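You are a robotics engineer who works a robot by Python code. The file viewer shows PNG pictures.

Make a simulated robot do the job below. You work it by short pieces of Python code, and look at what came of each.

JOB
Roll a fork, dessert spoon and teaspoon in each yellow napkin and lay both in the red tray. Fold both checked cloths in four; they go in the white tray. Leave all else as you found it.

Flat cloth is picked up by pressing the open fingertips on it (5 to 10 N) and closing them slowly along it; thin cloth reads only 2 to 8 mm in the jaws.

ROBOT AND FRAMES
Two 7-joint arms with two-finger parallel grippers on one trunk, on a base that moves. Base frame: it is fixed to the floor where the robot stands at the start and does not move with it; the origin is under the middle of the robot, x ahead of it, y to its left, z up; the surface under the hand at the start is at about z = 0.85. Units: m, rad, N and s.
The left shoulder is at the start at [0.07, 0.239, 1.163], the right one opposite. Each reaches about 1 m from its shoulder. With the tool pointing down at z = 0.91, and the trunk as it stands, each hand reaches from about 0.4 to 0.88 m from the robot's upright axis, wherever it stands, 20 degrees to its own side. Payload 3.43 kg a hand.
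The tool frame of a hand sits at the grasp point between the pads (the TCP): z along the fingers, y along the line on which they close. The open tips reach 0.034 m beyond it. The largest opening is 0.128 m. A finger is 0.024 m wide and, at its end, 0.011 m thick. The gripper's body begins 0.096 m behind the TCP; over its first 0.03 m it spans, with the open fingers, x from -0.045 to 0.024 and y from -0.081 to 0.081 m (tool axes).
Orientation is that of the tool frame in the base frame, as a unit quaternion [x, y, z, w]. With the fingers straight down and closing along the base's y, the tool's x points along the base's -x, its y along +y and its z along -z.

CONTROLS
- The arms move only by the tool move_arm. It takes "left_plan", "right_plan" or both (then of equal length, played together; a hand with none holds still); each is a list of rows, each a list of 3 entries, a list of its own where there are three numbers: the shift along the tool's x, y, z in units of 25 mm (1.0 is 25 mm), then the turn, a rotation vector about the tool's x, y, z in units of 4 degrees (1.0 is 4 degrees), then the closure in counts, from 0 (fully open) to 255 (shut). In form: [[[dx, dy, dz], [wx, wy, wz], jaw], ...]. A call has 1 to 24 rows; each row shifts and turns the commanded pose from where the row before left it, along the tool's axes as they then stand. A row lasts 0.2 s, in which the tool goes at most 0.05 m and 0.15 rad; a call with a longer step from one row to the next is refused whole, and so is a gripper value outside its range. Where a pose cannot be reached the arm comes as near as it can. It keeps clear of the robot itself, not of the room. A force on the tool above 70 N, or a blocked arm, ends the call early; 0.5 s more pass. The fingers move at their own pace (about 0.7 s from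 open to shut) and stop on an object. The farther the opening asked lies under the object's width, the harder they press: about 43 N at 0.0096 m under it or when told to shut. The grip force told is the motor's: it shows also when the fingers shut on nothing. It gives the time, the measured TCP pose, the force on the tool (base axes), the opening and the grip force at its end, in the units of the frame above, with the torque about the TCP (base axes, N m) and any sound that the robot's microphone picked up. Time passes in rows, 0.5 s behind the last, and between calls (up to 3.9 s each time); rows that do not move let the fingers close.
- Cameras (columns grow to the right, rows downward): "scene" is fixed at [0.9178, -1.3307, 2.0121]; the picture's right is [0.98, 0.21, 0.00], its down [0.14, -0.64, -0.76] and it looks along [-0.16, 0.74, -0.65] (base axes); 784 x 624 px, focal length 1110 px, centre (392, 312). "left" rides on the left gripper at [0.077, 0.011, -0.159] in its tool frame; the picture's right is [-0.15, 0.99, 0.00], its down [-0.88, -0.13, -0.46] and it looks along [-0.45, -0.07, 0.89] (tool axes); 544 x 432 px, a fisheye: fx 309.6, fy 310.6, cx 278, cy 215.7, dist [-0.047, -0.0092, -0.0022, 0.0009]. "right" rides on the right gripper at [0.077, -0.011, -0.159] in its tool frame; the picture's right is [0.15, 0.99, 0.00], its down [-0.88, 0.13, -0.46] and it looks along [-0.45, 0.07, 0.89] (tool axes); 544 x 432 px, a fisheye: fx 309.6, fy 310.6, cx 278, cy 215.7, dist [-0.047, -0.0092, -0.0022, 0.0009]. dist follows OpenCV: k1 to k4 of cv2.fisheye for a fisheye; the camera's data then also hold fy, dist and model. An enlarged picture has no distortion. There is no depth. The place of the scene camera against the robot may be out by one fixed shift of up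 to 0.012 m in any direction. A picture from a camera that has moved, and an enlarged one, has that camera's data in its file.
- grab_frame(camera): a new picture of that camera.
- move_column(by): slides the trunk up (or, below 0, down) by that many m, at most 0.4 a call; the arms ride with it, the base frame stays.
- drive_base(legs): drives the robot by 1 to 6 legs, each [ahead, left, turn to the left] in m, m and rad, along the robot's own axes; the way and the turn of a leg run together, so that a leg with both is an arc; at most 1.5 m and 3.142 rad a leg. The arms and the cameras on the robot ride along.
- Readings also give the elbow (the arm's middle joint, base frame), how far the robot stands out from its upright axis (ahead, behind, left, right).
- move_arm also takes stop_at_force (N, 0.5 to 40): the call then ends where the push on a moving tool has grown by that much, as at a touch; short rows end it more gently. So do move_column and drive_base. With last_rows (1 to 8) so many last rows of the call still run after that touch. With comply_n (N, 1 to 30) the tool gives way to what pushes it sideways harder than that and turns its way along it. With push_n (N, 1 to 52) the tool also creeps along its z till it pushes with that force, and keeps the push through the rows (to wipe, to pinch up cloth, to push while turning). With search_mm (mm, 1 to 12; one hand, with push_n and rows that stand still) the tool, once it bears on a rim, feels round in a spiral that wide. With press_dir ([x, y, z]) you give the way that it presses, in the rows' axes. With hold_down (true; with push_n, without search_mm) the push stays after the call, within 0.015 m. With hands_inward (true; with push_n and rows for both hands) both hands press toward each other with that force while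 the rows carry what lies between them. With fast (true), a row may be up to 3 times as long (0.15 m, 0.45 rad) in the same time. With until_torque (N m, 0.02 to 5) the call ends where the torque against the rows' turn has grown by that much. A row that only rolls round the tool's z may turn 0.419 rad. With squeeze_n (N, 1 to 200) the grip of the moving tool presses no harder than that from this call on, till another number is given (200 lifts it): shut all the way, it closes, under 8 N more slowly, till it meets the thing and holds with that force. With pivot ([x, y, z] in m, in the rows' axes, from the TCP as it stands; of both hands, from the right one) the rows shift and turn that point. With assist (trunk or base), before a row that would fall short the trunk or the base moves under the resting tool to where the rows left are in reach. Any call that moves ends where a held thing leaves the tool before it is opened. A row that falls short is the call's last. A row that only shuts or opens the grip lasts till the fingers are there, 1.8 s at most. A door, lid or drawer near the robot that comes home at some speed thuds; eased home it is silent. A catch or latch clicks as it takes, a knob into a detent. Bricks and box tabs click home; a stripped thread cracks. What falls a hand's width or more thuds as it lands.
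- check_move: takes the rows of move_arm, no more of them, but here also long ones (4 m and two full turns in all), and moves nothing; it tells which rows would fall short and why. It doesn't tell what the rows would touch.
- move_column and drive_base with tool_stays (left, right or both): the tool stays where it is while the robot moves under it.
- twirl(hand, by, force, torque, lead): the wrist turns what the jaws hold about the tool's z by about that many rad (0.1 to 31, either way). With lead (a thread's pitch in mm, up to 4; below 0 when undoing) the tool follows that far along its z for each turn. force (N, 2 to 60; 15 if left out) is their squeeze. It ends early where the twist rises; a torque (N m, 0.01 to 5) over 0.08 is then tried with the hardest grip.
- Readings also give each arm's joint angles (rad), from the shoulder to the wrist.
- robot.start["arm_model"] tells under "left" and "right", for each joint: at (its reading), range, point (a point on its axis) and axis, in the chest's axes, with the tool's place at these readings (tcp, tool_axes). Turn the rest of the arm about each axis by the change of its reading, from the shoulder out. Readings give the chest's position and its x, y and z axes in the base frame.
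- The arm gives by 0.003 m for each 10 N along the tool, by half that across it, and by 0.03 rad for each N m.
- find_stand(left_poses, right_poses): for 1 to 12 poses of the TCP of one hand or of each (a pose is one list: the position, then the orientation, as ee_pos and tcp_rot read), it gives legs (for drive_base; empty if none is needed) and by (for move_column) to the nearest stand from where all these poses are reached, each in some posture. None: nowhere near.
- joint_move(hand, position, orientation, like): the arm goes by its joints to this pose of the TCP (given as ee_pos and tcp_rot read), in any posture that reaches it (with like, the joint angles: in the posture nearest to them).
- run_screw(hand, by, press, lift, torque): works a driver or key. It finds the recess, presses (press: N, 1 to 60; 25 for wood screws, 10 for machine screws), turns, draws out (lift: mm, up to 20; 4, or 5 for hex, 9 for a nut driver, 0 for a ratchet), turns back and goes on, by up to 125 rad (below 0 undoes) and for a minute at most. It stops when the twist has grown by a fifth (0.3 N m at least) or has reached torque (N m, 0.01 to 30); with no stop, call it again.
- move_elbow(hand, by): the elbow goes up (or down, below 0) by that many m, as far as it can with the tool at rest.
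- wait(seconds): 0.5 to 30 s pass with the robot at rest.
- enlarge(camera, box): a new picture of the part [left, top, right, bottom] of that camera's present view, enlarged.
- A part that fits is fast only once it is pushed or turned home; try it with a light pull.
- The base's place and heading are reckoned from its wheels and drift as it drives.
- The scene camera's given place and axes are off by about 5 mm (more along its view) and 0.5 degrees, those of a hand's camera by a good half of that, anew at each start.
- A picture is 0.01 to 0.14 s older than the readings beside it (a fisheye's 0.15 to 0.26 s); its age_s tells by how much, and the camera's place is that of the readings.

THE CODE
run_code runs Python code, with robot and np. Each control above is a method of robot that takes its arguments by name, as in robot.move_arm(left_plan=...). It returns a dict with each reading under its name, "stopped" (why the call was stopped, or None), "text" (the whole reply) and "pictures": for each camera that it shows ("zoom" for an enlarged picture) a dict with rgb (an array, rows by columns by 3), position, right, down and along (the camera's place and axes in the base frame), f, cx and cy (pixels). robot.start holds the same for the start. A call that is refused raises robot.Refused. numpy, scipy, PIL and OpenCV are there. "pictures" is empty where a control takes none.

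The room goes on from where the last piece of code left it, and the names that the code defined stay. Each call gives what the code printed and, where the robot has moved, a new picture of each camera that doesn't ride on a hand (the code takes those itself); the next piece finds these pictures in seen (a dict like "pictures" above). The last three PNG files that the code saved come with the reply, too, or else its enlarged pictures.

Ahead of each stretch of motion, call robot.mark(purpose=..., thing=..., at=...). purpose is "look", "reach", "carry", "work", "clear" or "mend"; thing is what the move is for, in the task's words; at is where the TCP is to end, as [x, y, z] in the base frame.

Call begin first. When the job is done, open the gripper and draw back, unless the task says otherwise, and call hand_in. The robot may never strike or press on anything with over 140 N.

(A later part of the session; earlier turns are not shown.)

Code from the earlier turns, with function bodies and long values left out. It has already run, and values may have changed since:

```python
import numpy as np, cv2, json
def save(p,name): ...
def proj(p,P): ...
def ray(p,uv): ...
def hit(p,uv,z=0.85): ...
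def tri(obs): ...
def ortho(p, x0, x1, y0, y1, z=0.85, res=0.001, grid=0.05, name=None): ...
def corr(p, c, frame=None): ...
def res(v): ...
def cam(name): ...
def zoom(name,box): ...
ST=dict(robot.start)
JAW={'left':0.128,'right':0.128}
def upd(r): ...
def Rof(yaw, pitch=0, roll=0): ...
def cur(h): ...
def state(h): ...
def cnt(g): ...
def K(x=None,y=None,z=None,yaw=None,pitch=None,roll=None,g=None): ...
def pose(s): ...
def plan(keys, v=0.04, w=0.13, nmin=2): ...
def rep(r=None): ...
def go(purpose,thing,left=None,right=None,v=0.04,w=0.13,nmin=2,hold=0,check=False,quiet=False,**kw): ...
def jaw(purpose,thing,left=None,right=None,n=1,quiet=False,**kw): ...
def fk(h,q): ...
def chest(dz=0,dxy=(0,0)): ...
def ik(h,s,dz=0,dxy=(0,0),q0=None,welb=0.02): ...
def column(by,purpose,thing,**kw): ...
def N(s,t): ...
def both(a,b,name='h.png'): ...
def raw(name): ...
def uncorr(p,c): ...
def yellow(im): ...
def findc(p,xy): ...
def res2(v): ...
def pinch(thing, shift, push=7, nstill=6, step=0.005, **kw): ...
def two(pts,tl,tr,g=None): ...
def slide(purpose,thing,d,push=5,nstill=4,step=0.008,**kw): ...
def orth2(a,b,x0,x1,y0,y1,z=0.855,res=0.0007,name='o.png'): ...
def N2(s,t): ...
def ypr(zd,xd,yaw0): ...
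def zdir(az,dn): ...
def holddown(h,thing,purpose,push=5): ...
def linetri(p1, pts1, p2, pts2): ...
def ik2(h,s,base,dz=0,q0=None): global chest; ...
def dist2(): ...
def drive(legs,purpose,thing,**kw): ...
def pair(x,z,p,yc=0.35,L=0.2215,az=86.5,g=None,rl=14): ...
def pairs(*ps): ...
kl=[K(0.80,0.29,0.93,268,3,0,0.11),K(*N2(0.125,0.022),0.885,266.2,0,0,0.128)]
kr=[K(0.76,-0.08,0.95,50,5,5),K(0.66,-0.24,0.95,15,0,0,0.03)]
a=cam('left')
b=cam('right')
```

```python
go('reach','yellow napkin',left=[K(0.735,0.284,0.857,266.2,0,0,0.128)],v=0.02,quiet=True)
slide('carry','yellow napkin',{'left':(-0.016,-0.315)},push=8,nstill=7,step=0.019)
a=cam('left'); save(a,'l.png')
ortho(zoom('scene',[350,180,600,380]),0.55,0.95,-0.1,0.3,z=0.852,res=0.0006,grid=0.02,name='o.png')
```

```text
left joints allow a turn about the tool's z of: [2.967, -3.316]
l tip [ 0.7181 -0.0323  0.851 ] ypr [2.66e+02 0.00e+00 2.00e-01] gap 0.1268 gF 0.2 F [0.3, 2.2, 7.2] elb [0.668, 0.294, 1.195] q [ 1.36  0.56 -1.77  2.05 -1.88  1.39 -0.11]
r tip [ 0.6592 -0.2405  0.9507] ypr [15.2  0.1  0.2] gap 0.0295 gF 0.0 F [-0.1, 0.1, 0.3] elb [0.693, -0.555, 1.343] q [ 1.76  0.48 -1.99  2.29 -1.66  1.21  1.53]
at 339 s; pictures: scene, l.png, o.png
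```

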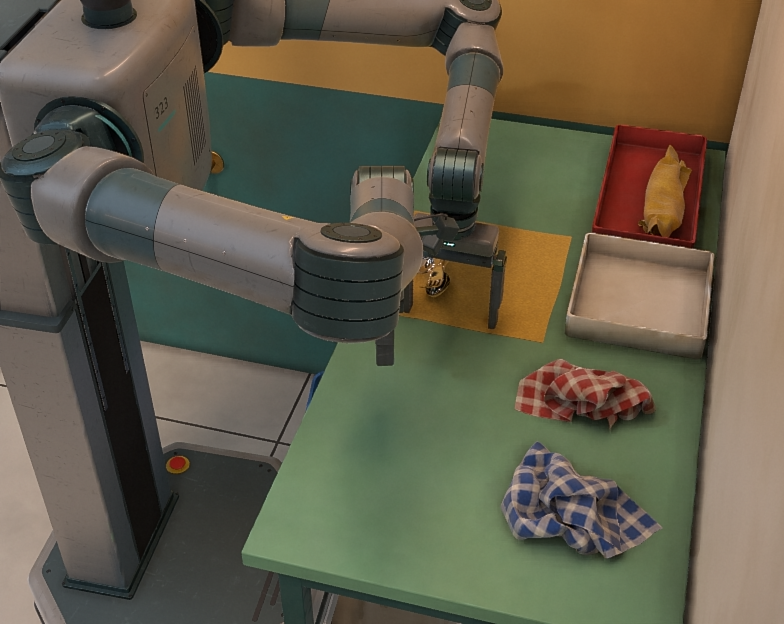

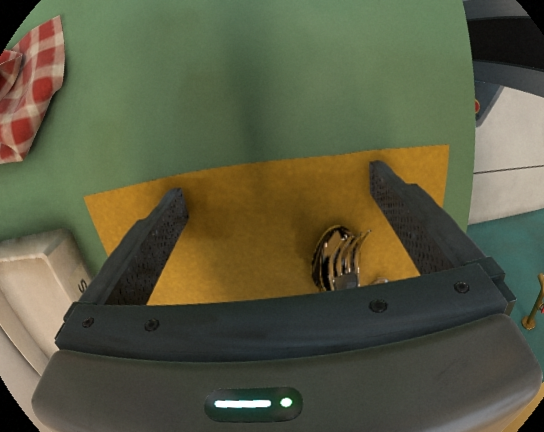

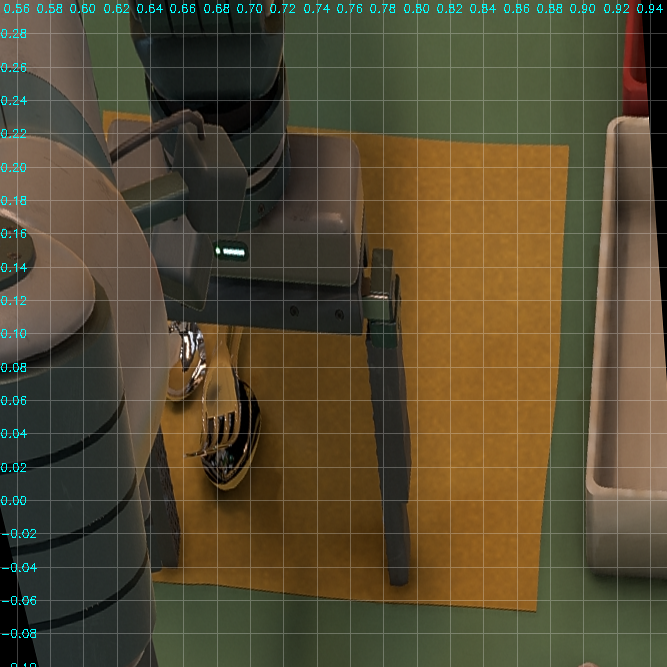

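```python
NO=np.array([0.590,-0.043]); NU=np.array([0.9973,-0.0725]); NV=np.array([0.0688,0.9976])
kl=[K(0.716,-0.025,0.895,268,0,0,0.11),K(0.66,0.14,0.93,325,0,0,0.04),K(*N(0.0,0.262),0.885,356,0,0,0.028)]
kr=[K(0.657,-0.236,0.95,15),K(0.62,-0.12,0.925,3),K(*N(0.0,0.018),0.885,-4,0,0,0.028)]
go('reach','yellow napkin',left=kl,right=kr,check=True,w=0.14)
go('reach','yellow napkin',left=kl,right=kr,w=0.14)
a=cam('left'); b=cam('right'); both(a,b)
orth2(a,b,0.56,0.76,-0.08,0.26,z=0.852,res=0.0005)
```

```text
14 rows; every row is in reach
left joints allow a turn about the tool's z of: [4.014, -1.92] | right joints allow a turn about the tool's z of: [0.873, -5.061]
l tip [0.6075 0.2191 0.8823] ypr [ 3.56e+02 -3.00e-01  1.00e-01] gap 0.0279 gF 0.1 F [-0.1, 0.0, 0.2] elb [0.4341, 0.497, 1.235] q [ 1.28  1.3  -1.68  2.38 -1.92  1.37  1.04]
r tip [ 0.5924 -0.0248  0.8843] ypr [-4.2 -0.1 -0.3] gap 0.0295 gF 0.1 F [0.7, 0.1, 0.5] elb [0.7249, -0.315, 1.267] q [ 1.57 -0.09 -1.93  1.99 -1.72  1.25  2.19]
at 343 s; pictures: scene, h.png, o.png
```

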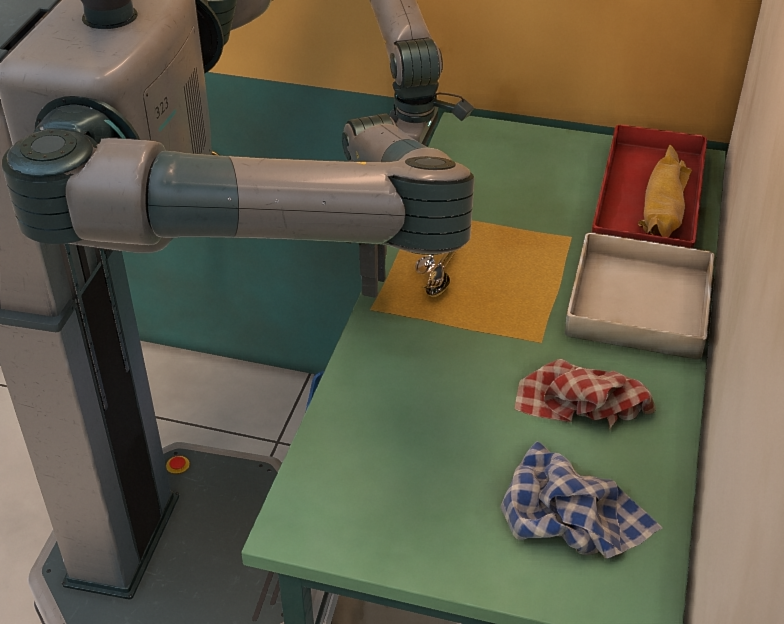

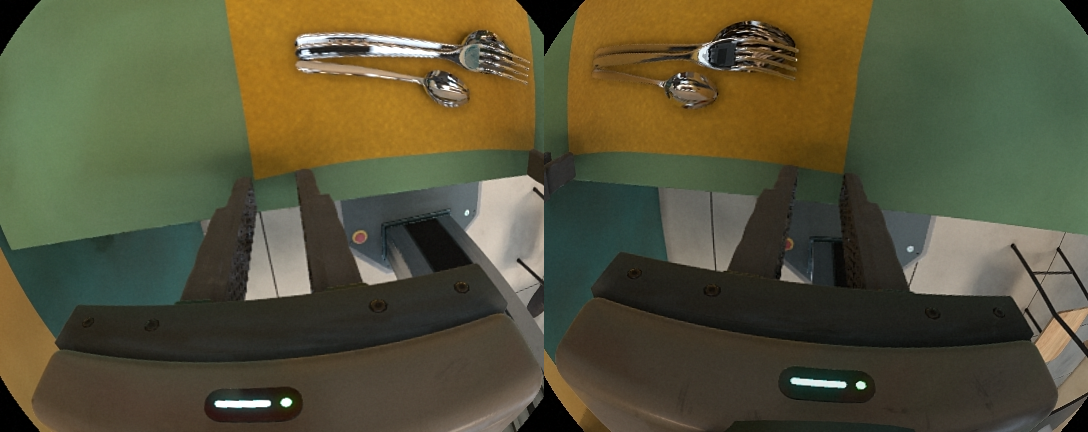

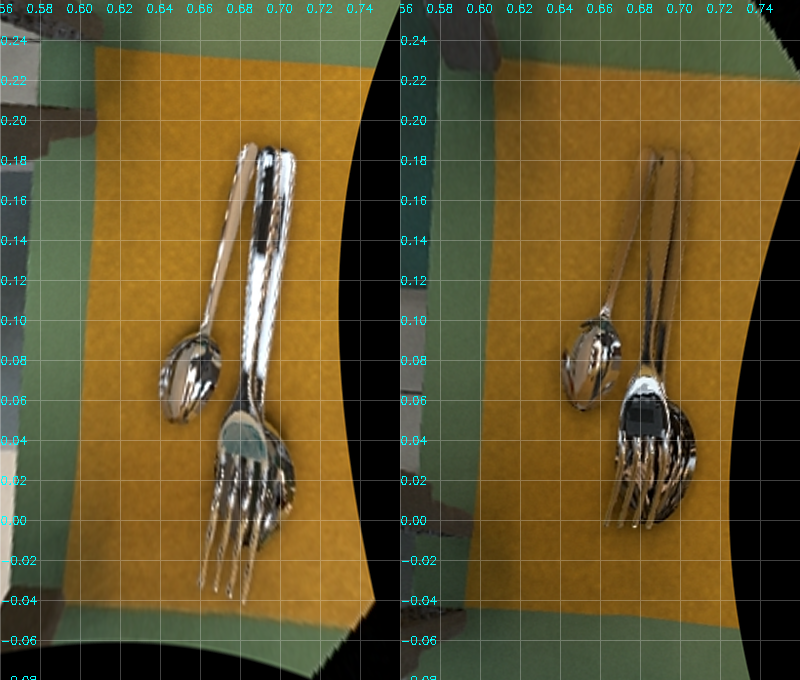

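```python
go('reach','yellow napkin',left=[K(0.6075,0.218,0.857,357,0,0,0.028)],right=[K(0.594,-0.024,0.857,-4,0,0,0.028)],v=0.015,quiet=True)
pinch('yellow napkin',{'left':-0.011*NV,'right':0.011*NV},nstill=7,step=0.004,squeeze_n=200)
if min(ST['left_finger_gap'],ST['right_finger_gap'])>0.0008:
    kl=[K(0.616,0.206,0.876,357,-6),K(0.648,0.204,0.899,357,-22),K(0.695,0.202,0.896,357,-38),K(0.722,0.201,0.876,357,-47)]
    kr=[K(0.602,-0.014,0.878,-4,-6),K(0.636,-0.016,0.904,-4,-22),K(0.684,-0.018,0.904,-4,-38),K(0.716,-0.019,0.885,-4,-46)]
    go('work','yellow napkin',left=kl,right=kr,v=0.016,w=0.08)
a=cam('left'); b=cam('right'); both(a,b)
zl=zoom('left',[200,80,544,240]); zr_=zoom('right',[0,80,350,240]); both(zl,zr_,'hz.png')
```

```text
left joints allow a turn about the tool's z of: [4.189, -1.92] | right joints allow a turn about the tool's z of: [0.873, -5.061]
l tip [0.6081 0.208  0.851 ] ypr [ 3.57e+02  3.00e-01 -1.00e-01] gap 0.0015 gF 42.9 F [-0.5, 2.2, 7.7] elb [0.448, 0.49, 1.222] q [ 1.23  1.26 -1.74  2.36 -2.01  1.31  1.11]
r tip [ 0.5943 -0.0133  0.8511] ypr [-4.1 -0.  -0.2] gap 0.0015 gF 43.2 F [0.8, -2.0, 7.7] elb [0.722, -0.303, 1.242] q [ 1.51 -0.12 -1.97  1.92 -1.78  1.23  2.17]
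left joints allow a turn about the tool's z of: [3.491, -2.618] | right joints allow a turn about the tool's z of: [2.094, -4.014]
l tip [0.7205 0.1999 0.873 ] ypr [ 3.569e+02 -4.700e+01 -2.000e-01] gap 0.0015 gF 42.9 F [0.8, -0.8, -1.3] elb [0.64, 0.34, 1.203] q [ 1.37  0.69 -1.84  1.25 -1.17  1.84  0.49]
r tip [ 0.7163 -0.018   0.8821] ypr [ -3.8 -45.9  -0.1] gap 0.0015 gF 43.2 F [-1.3, 0.8, 0.5] elb [0.699, -0.27, 1.166] q [ 1.3  -0.2  -1.74  0.74 -1.02  1.77  1.02]
at 351 s; pictures: scene, h.png, hz.png
```

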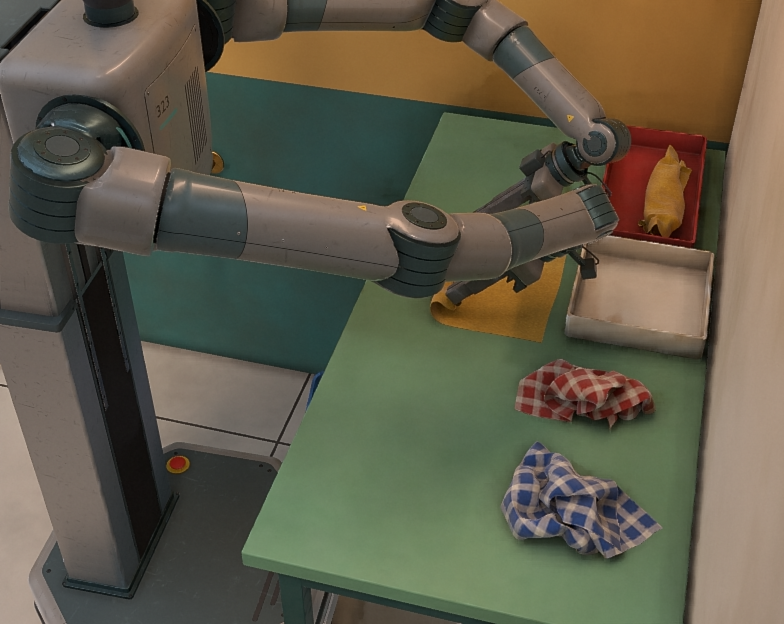

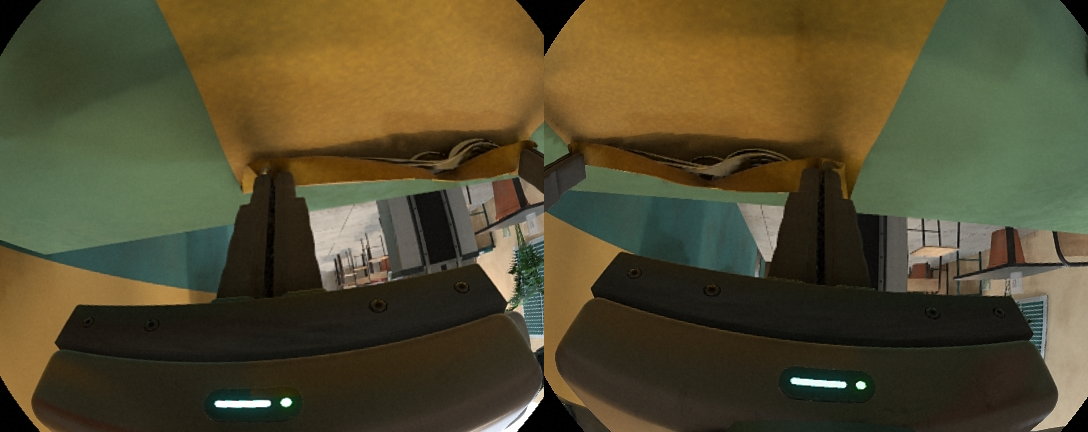

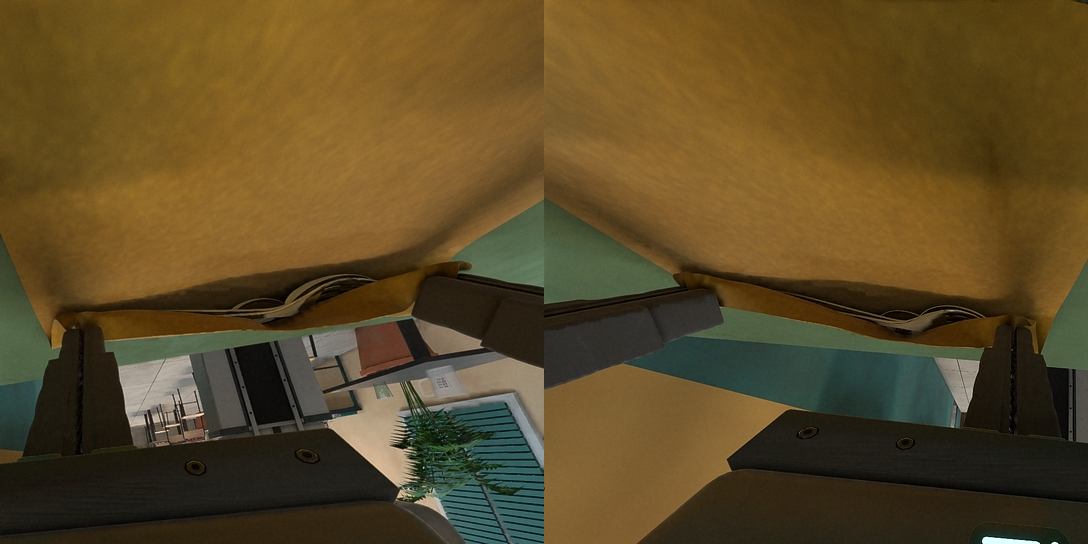

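```python
go('work','yellow napkin',left=[K(0.728,0.20,0.867,357,-46)],right=[K(0.724,-0.019,0.873,-4,-45)],v=0.008,quiet=True)
go('clear','yellow napkin',left=[K(0.731,0.201,0.867,g=0.024)],right=[K(0.727,-0.02,0.872,g=0.024)],nmin=4,quiet=True)
go('reach','yellow napkin',left=[K(0.766,0.20,0.882,357,-36,0,0.028),K(0.85,0.198,0.905,356,-3)],right=[K(0.762,-0.025,0.888,-4,-36,0,0.028),K(0.835,-0.042,0.905,-4,-3)],v=0.025,w=0.1)
a=cam('left'); b=cam('right'); both(a,b)
orth2(a,b,0.62,0.92,-0.09,0.28,z=0.852,res=0.0007)
save(zoom('scene',[390,210,570,353]),'z.png')
```

```text
left joints allow a turn about the tool's z of: [3.665, -2.269] | right joints allow a turn about the tool's z of: [1.571, -4.363]
l tip [0.8502 0.1964 0.9046] ypr [356.  -3.  -0.] gap 0.0272 gF 0.1 F [-0.5, -0.1, 0.0] elb [0.6, 0.397, 1.256] q [ 1.5   0.86 -1.75  1.62 -1.6   1.38  0.69]
r tip [ 0.8342 -0.0426  0.9052] ypr [-3.9 -2.7  0.1] gap 0.0274 gF 0.1 F [-0.2, -0.1, 0.3] elb [0.73, -0.351, 1.269] q [ 1.56 -0.   -1.86  1.32 -1.46  1.3   1.38]
at 355 s; pictures: scene, h.png, o.png, z.png
```

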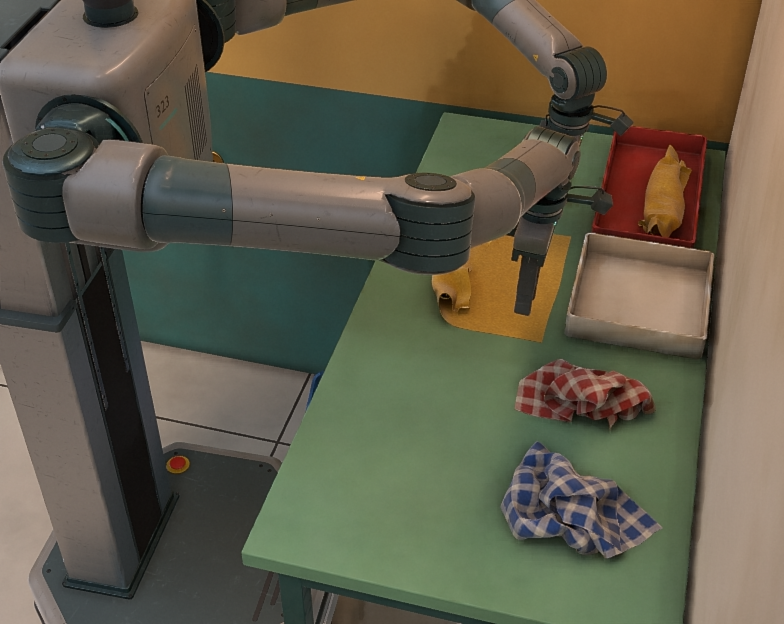

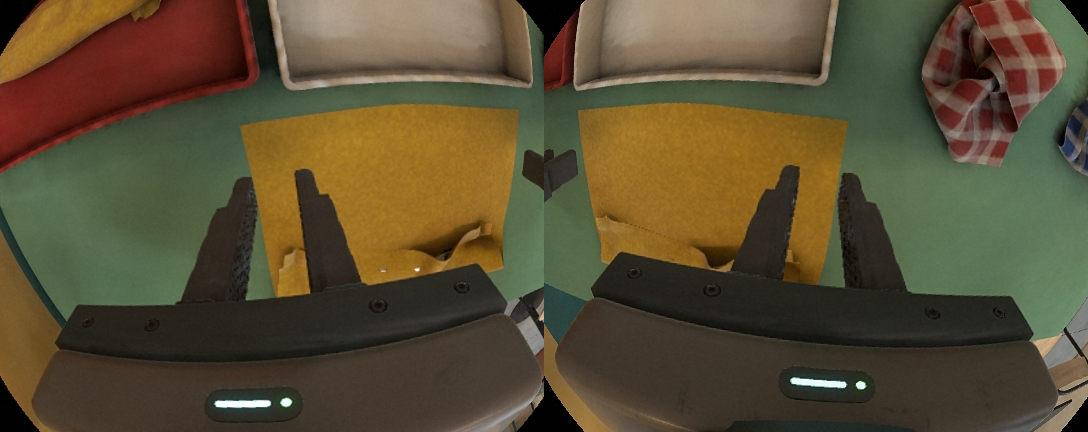

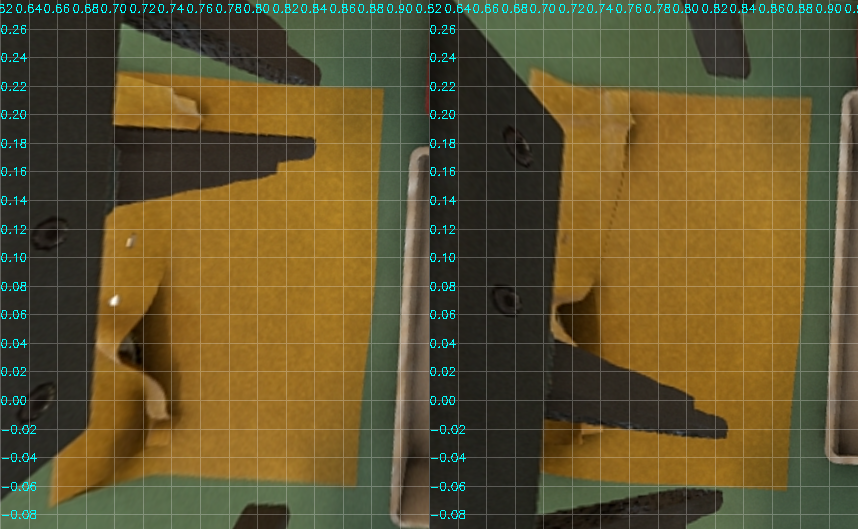

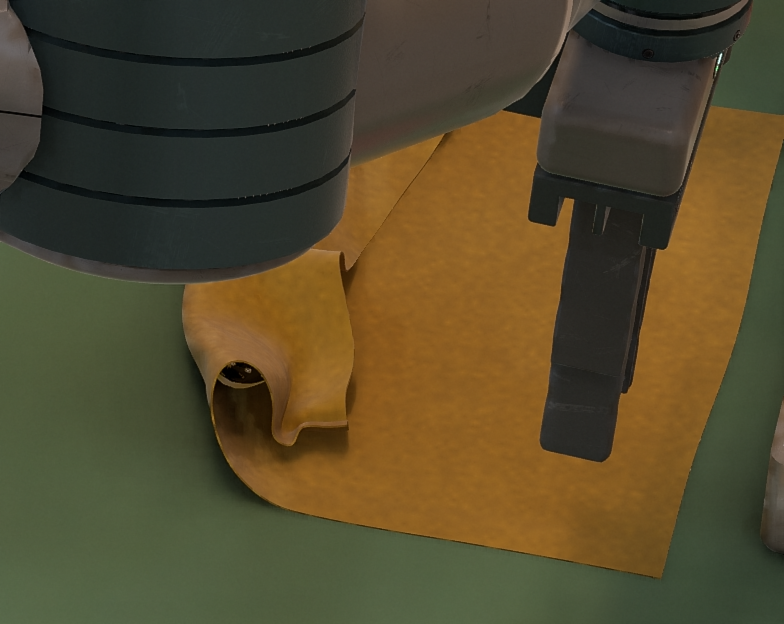

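```python
go('reach','yellow napkin',left=[K(0.886,0.199,0.882,357,0,0,0.028),K(0.8875,0.199,0.857)],right=[K(0.872,-0.043,0.882,-4,0,0,0.028),K(0.8735,-0.043,0.857)],v=0.02,quiet=True)
pinch('yellow napkin',{'left':-0.011*NV,'right':0.011*NV},nstill=7,step=0.004)
P=[(0.0,0.89,2),(0.05,0.955,5),(0.14,0.985,8),(0.22,0.962,10),(0.258,0.915,9),(0.266,0.874,7)]
P[0]=(0.014,0.90,2)
pl0,pr0=state('left')[:2],state('right')[:2]
kl=[K(*(pl0-d*NU*1.02),z,357,p) for d,z,p in P]; kr=[K(*(pr0-d*NU*0.98),z,-4,p) for d,z,p in P]
go('work','yellow napkin',left=kl,right=kr,check=True,v=0.022,w=0.08)
if min(ST['left_finger_gap'],ST['right_finger_gap'])>0.0008: go('work','yellow napkin',left=kl,right=kr,v=0.022,w=0.08)
a=cam('left'); b=cam('right'); both(a,b)
save(zoom('scene',[360,210,540,353]),'z.png')
```

```text
left joints allow a turn about the tool's z of: [3.491, -2.269] | right joints allow a turn about the tool's z of: [1.745, -4.189]
l tip [0.8871 0.189  0.8509] ypr [ 3.568e+02 -2.000e-01  0.000e+00] gap 0.0015 gF 42.9 F [-0.5, 1.8, 6.5] elb [0.62, 0.372, 1.229] q [ 1.42  0.78 -1.77  1.47 -1.65  1.26  0.65]
r tip [ 0.8745 -0.0326  0.851 ] ypr [-4.  -0.5  0. ] gap 0.0013 gF 42.7 F [0.4, -1.7, 6.3] elb [0.723, -0.319, 1.229] q [ 1.47 -0.08 -1.89  1.09 -1.52  1.25  1.26]
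20 rows; every row is in reach
left joints allow a turn about the tool's z of: [4.363, -1.745] | right joints allow a turn about the tool's z of: [1.047, -5.236]
l tip [0.616  0.2088 0.8705] ypr [3.571e+02 6.900e+00 1.000e-01] gap 0.0015 gF 42.6 F [0.1, 0.2, 0.8] elb [0.439, 0.496, 1.245] q [ 1.37  1.29 -1.88  2.44 -2.13  1.26  1.2 ]
r tip [ 0.6141 -0.0131  0.8707] ypr [-4.   7.2  0.2] gap 0.0011 gF 42.3 F [1.2, -0.8, 0.5] elb [0.721, -0.291, 1.275] q [ 1.58 -0.15 -2.    1.97 -1.85  1.24  2.27]
at 365 s; pictures: scene, h.png, z.png
```

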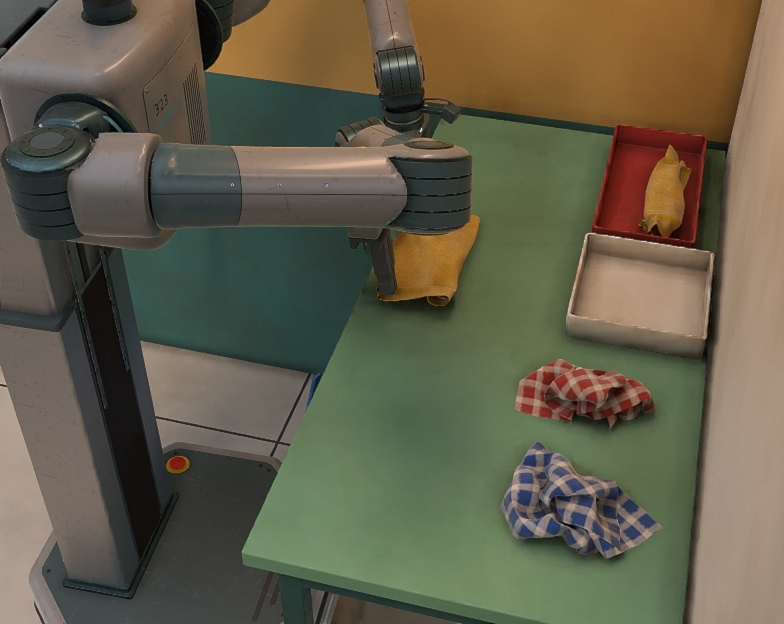

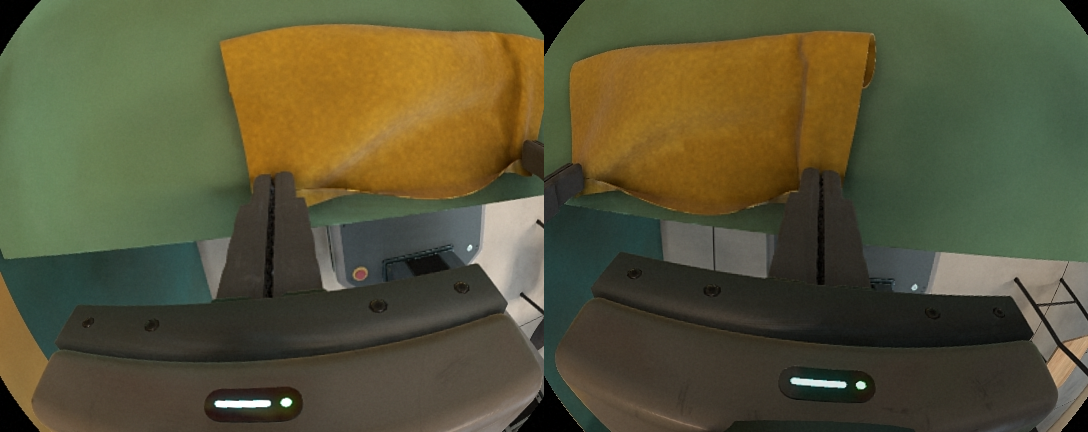

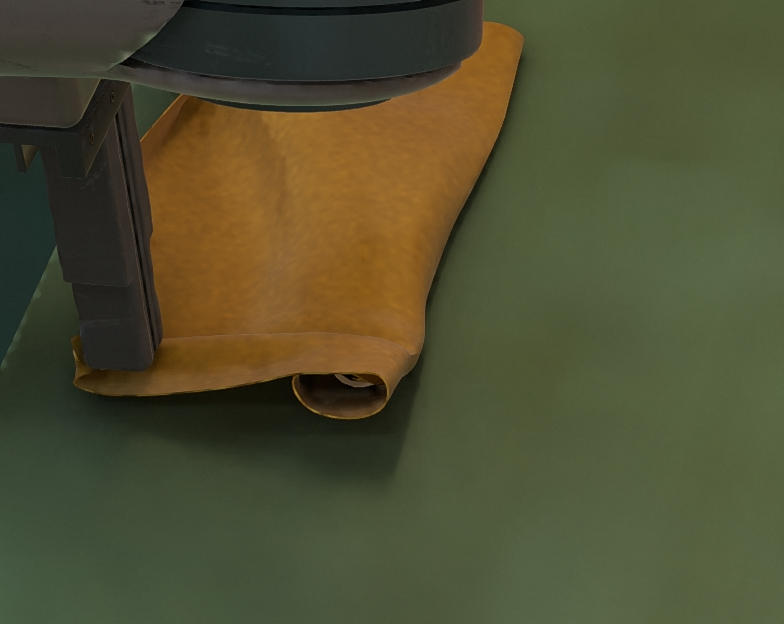

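```python
go('clear','yellow napkin',left=[K(0.614,0.21,0.868,357,6,g=0.022)],right=[K(0.612,-0.014,0.868,-4,6,g=0.022)],nmin=3,quiet=True)
kl=[K(0.60,0.213,0.876,357,1,g=0.028),K(0.62,0.218,0.915,340,0,0,0.04),K(0.705,0.213,0.90,267,0,0,0.068)]
kr=[K(0.597,-0.018,0.876,-4,1,g=0.028),K(0.615,-0.03,0.92,12,0,3,0.04),K(0.695,-0.035,0.905,86,0,14,0.068)]
go('reach','yellow napkin',left=kl,right=kr,check=True,w=0.13,v=0.025)
go('reach','yellow napkin',left=kl,right=kr,w=0.13,v=0.025)
a=cam('left'); b=cam('right'); both(a,b)
orth2(a,b,0.56,0.80,-0.09,0.27,z=0.86,res=0.0006)
```

```text
15 rows; every row is in reach
left joints allow a turn about the tool's z of: [2.269, -3.665] | right joints allow a turn about the tool's z of: [2.793, -3.316]
l tip [0.705  0.2121 0.8991] ypr [ 2.667e+02 -2.000e-01 -1.000e-01] gap 0.0676 gF 0.1 F [-0.2, 0.2, 0.7] elb [0.504, 0.468, 1.266] q [ 1.55  1.14 -1.87  2.13 -1.76  1.31 -0.61]
r tip [ 0.6948 -0.0352  0.9056] ypr [86.2 -0.3 13.9] gap 0.0682 gF 0.1 F [-0.2, -0.3, 0.8] elb [0.731, -0.413, 1.296] q [ 1.63  0.14 -1.96  1.93 -1.71  0.96  0.32]
at 370 s; pictures: scene, h.png, o.png
```

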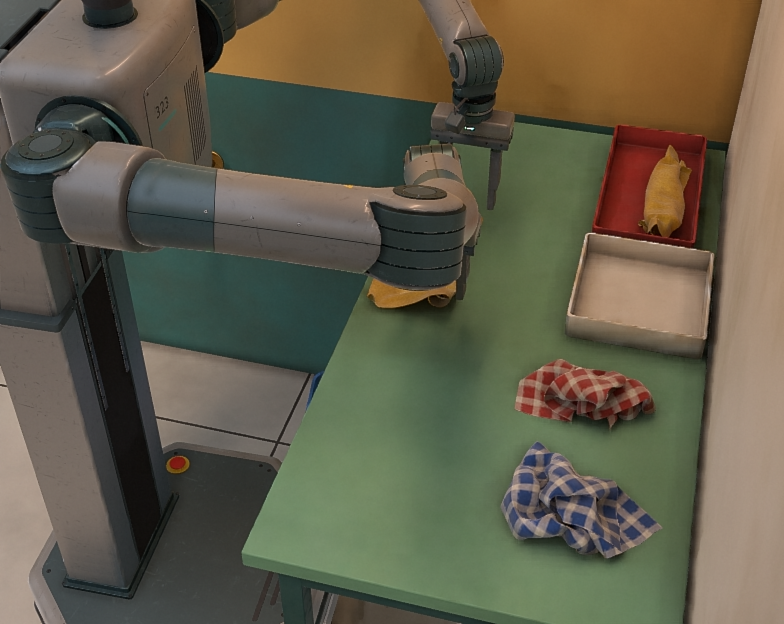

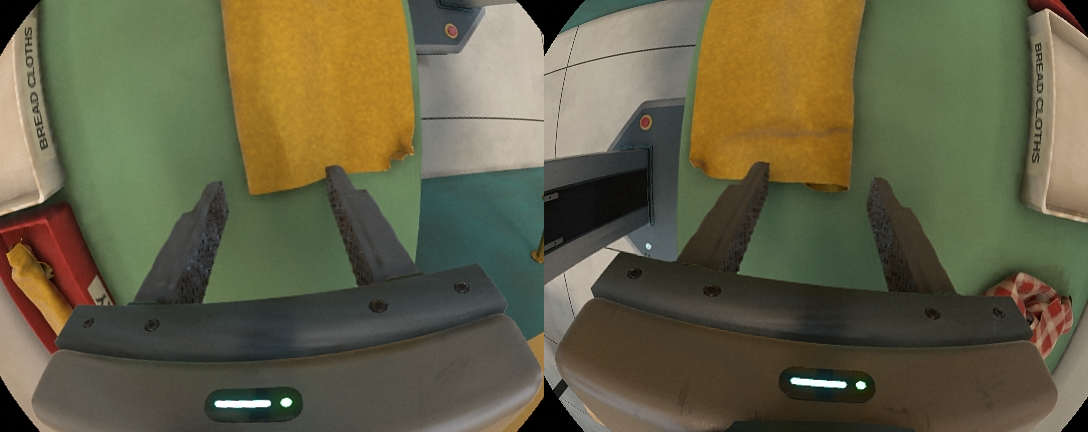

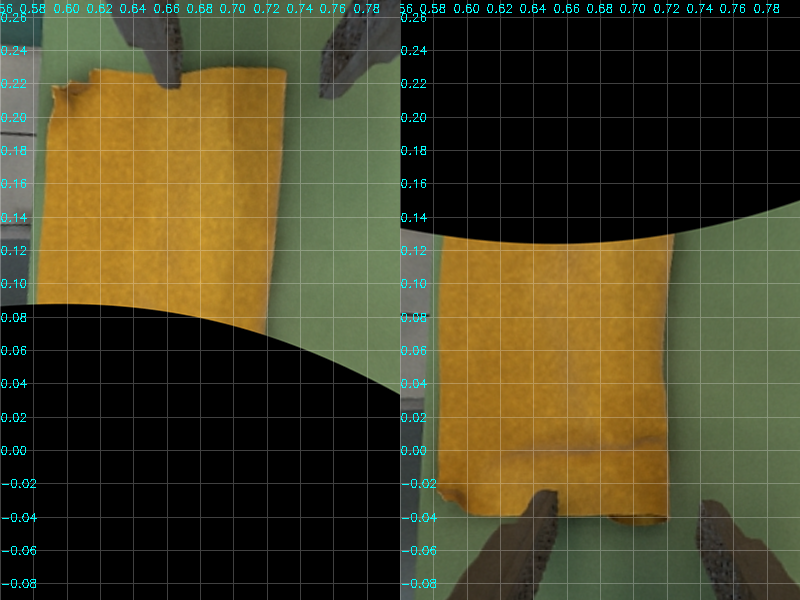

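```python
go('reach','yellow napkin',left=[K(0.707,0.212,0.875,267,0,0,0.066),K(0.707,0.212,0.8535)],right=[K(0.698,-0.027,0.88,86.5,0,14,0.064),K(0.698,-0.024,0.856)],v=0.012,quiet=True)
def shut(thing,hands,n=7,purpose='reach'):
    pl={h+'_plan':[[[0,0,0],[0,0,0],round(cnt(g))] for g in np.linspace(JAW[h],0.013,n+1)[1:]]+[[[0,0,0],[0,0,0],255]]*2 for h in hands}
    for h in hands: JAW[h]=0.0
    robot.mark(purpose=purpose,thing=thing,at=[float(x) for x in cur(hands[-1])[0]])
    r=upd(robot.move_arm(**pl)); rep(r)
shut('yellow napkin',['left','right'],n=6)
go('carry','yellow napkin',left=[K(0.709,0.212,0.895)],right=[K(0.70,-0.024,0.898)],v=0.012)
a=cam('left'); b=cam('right'); both(a,b)
```

```text
left joints allow a turn about the tool's z of: [2.443, -3.665] | right joints allow a turn about the tool's z of: [2.793, -3.316]
l tip [0.7076 0.212  0.8536] ypr [2.672e+02 2.000e-01 2.000e-01] gap 0.0052 gF 7.4 F [-0.5, -0.2, 0.8] elb [0.513, 0.462, 1.247] q [ 1.45  1.11 -1.89  2.09 -1.85  1.23 -0.59]
r tip [ 0.6983 -0.0242  0.8555] ypr [86.2  0.1 14.1] gap 0.0025 gF 43.1 F [0.5, -0.1, 0.7] elb [0.731, -0.398, 1.26] q [ 1.55  0.1  -2.01  1.85 -1.8   0.92  0.33]
left joints allow a turn about the tool's z of: [2.443, -3.665] | right joints allow a turn about the tool's z of: [2.793, -3.316]
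l tip [0.7092 0.2123 0.8953] ypr [2.672e+02 2.000e-01 2.000e-01] gap 0.005 gF 7.8 F [-0.2, -0.4, -0.3] elb [0.508, 0.467, 1.267] q [ 1.55  1.13 -1.89  2.13 -1.77  1.29 -0.6 ]
r tip [ 0.6992 -0.0237  0.8978] ypr [86.2  0.1 14.1] gap 0.0025 gF 42.8 F [0.0, 0.1, 0.5] elb [0.731, -0.402, 1.291] q [ 1.62  0.11 -1.97  1.89 -1.72  0.94  0.32]
at 381 s; pictures: scene, h.png
```

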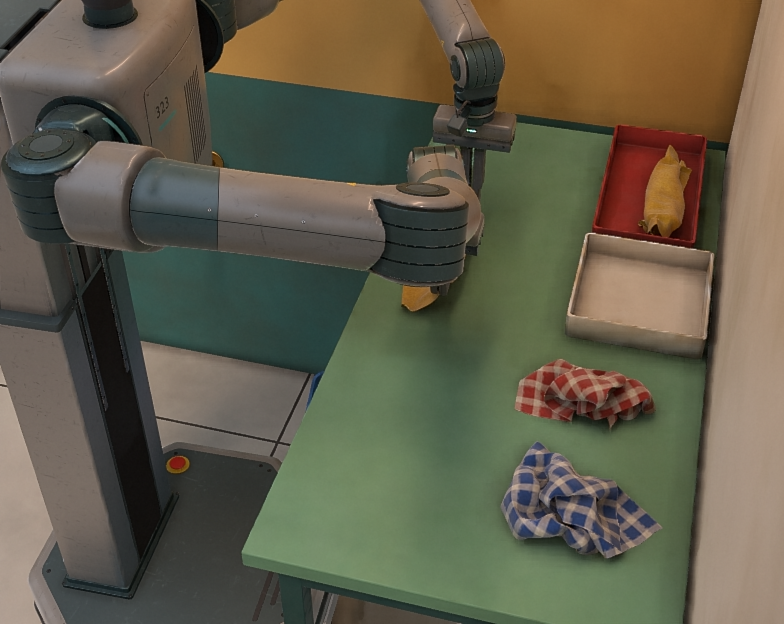

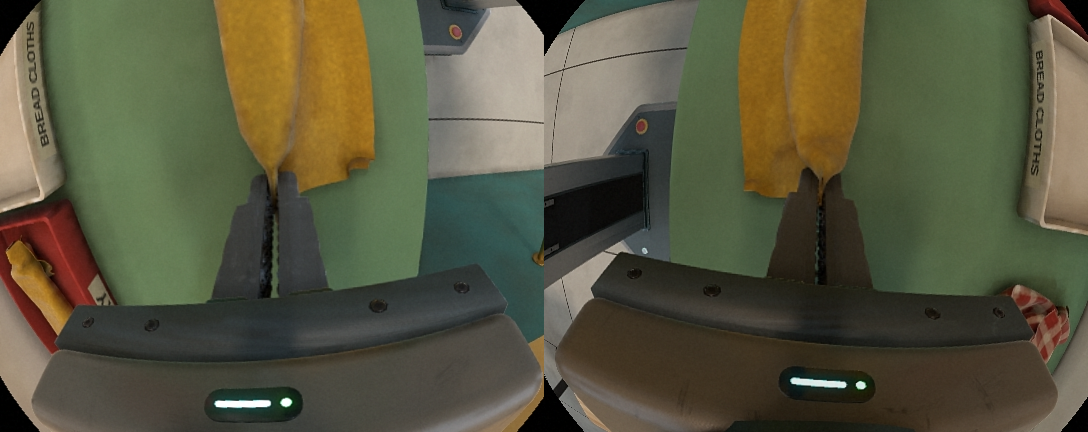

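```python
jaw('carry','yellow napkin',left=0.0,right=0.0,squeeze_n=200)
L_=dist2(); print(L_)
```

```text
left joints allow a turn about the tool's z of: [2.443, -3.665] | right joints allow a turn about the tool's z of: [2.793, -3.316]
l tip [0.7086 0.2118 0.8951] ypr [2.672e+02 2.000e-01 2.000e-01] gap 0.005 gF 7.1 F [-0.3, -0.1, -0.3] elb [0.508, 0.467, 1.267] q [ 1.55  1.13 -1.89  2.13 -1.77  1.29 -0.59]
r tip [ 0.6992 -0.0239  0.8978] ypr [86.2  0.1 14.1] gap 0.0025 gF 42.7 F [0.1, 0.2, 0.4] elb [0.731, -0.402, 1.291] q [ 1.62  0.11 -1.97  1.89 -1.72  0.94  0.32]
0.23593716271907358
at 382 s; pictures: scene
```

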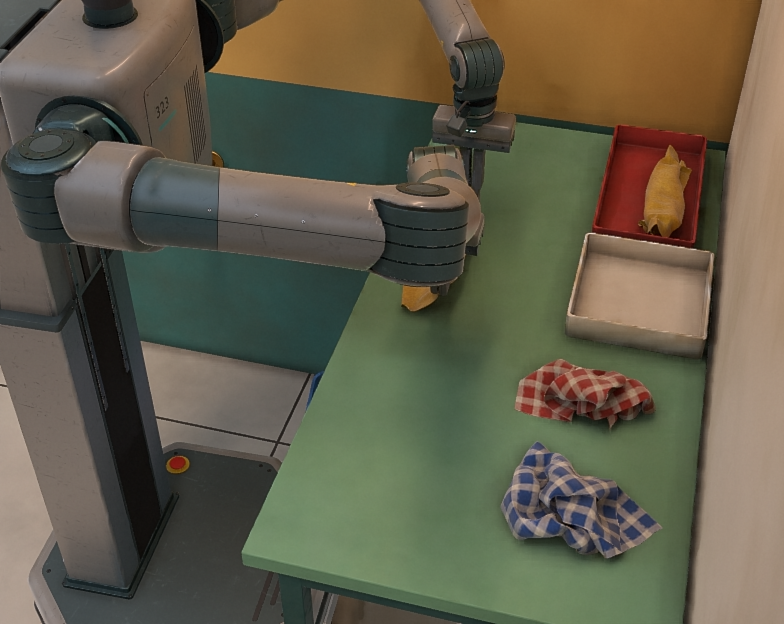

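```python
kl=[K(0.735,0.21,0.96,266,3),K(0.858,0.207,1.012,260,10)]
kr=[K(0.722,-0.0255,0.963,85,3,14),K(0.822,-0.026,1.015,80,10,14)]
go('carry','yellow napkin',left=kl,right=kr,v=0.03,quiet=True)
drive([[0.148,-0.007,0.19]],'carry','yellow napkin')
a=cam('left'); b=cam('right'); both(a,b)
orth2(a,b,0.80,1.2,0.0,0.62,z=0.897,res=0.001)
```

```text
l tip [0.9259 0.3272 1.0115] ypr [270.7   9.7   2.2] gap 0.005 gF 6.9 F [-0.1, -0.3, 0.4] elb [0.589, 0.492, 1.311] q [ 1.7   0.98 -1.76  1.84 -1.66  1.37 -0.88]
r tip [0.9343 0.0921 1.0155] ypr [91.5  7.  15.9] gap 0.0025 gF 43.3 F [1.4, 1.1, -0.3] elb [0.91, -0.311, 1.365] q [ 1.78  0.15 -1.86  1.72 -1.58  1.03  0.17]
[0.3746, -0.1437, 0.192]
at 395 s; pictures: scene, h.png, o.png
```

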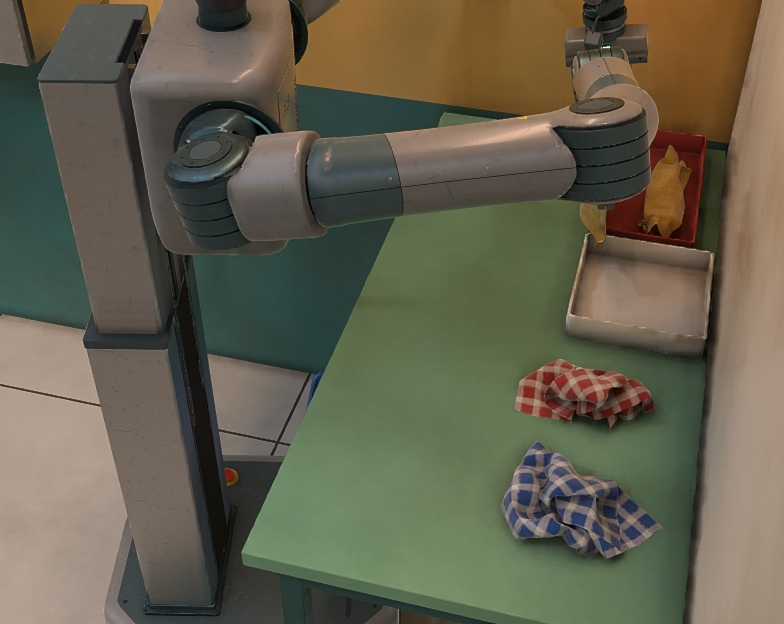

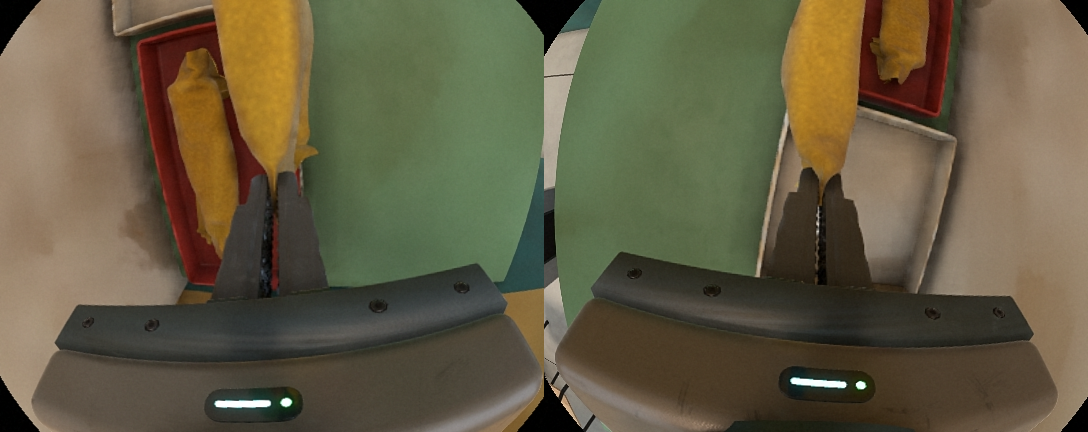

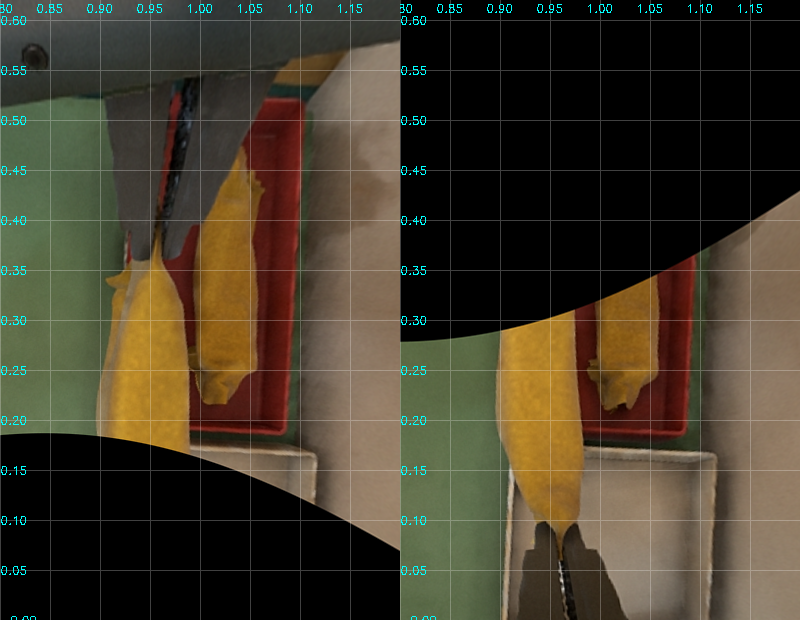

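```python
P=lambda x,z,p,yc=0.352,az=86.5: pair(x,z,p,yc,L=0.2355,az=az)
kk=pairs(P(0.99,1.012,12,0.28,89),P(1.03,0.99,15,0.348),P(1.033,0.957,16))
go('carry','yellow napkin',**kk,check=True,v=0.025)
go('carry','yellow napkin',**kk,v=0.025,quiet=True)
save(zoom('scene',[580,120,730,270]),'z0.png')
kk=pairs(P(1.018,0.945,16),P(0.995,0.93,14),P(0.976,0.905,11),P(0.973,0.885,9),P(0.974,0.873,8))
go('carry','yellow napkin',**kk,v=0.01,w=0.06)
a=cam('left'); b=cam('right'); both(a,b)
save(zoom('scene',[580,120,730,270]),'z.png')
```

```text
10 rows; every row is in reach
left joints allow a turn about the tool's z of: [1.396, -4.363] | right joints allow a turn about the tool's z of: [2.967, -2.967]
l tip [0.9821 0.47   0.8735] ypr [266.4   8.4   0.3] gap 0.005 gF 6.8 F [-0.7, 0.0, 1.0] elb [0.615, 0.477, 1.243] q [ 1.45  0.91 -1.77  1.24 -1.58  1.13 -1.48]
r tip [0.9666 0.2339 0.8755] ypr [86.6  8.  13.9] gap 0.0025 gF 42.8 F [0.5, -0.4, 1.1] elb [0.863, -0.15, 1.244] q [ 1.51 -0.25 -1.94  1.04 -1.59  0.98  0.01]
at 402 s; pictures: scene, z0.png, h.png, z.png
```

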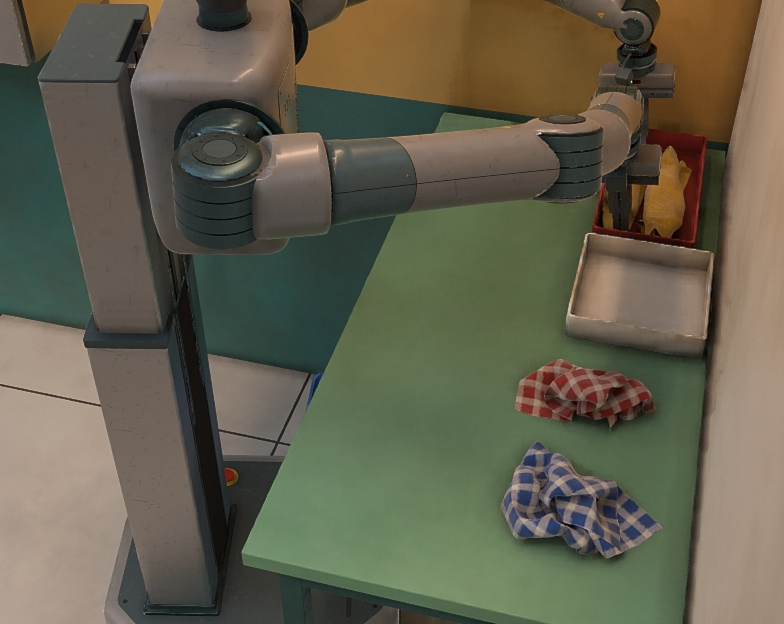

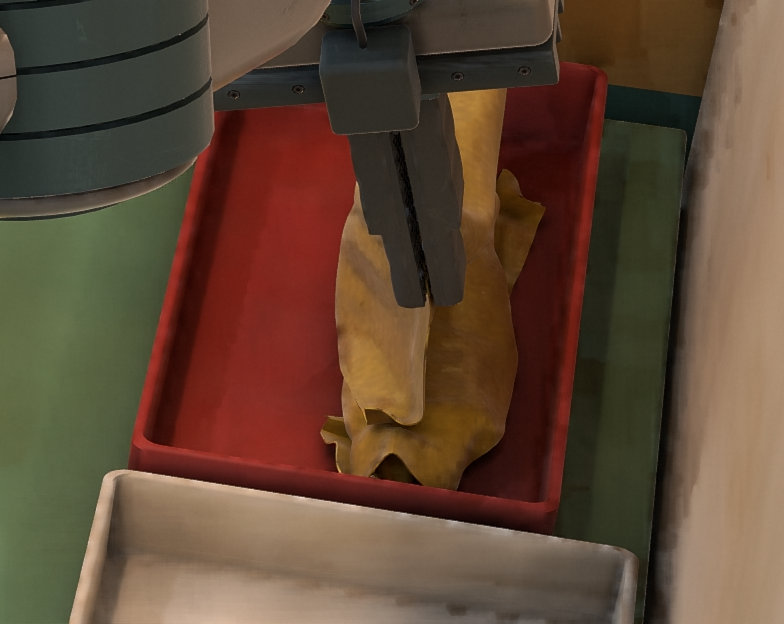

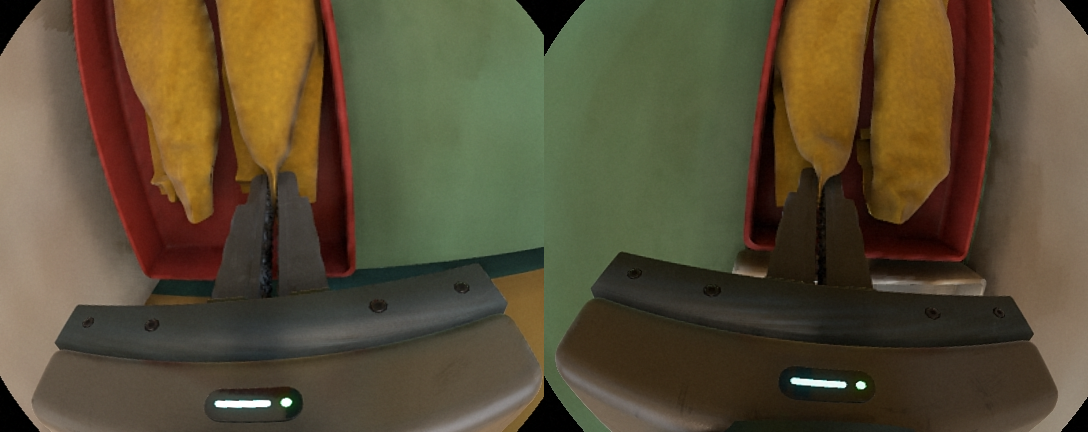

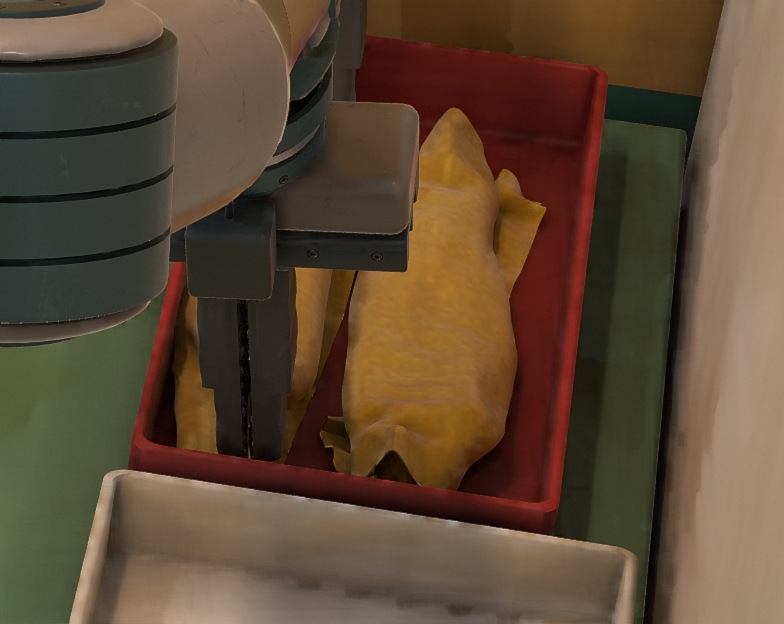

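```python
rep()
pl=cam('left'); pr=cam('right'); both(pl,pr)
ps=cam('scene'); save(ps,'s.png')
```

```text
l tip [0.9821 0.47   0.8735] ypr [266.4   8.4   0.3] gap 0.005 gF 6.8 F [-0.7, 0.0, 1.0] elb [0.615, 0.477, 1.243] q [ 1.45  0.91 -1.77  1.24 -1.58  1.13 -1.48]
r tip [0.9666 0.2339 0.8755] ypr [86.6  8.  13.9] gap 0.0025 gF 42.8 F [0.5, -0.4, 1.1] elb [0.863, -0.15, 1.244] q [ 1.51 -0.25 -1.94  1.04 -1.59  0.98  0.01]
at 402 s; pictures: h.png, s.png
```

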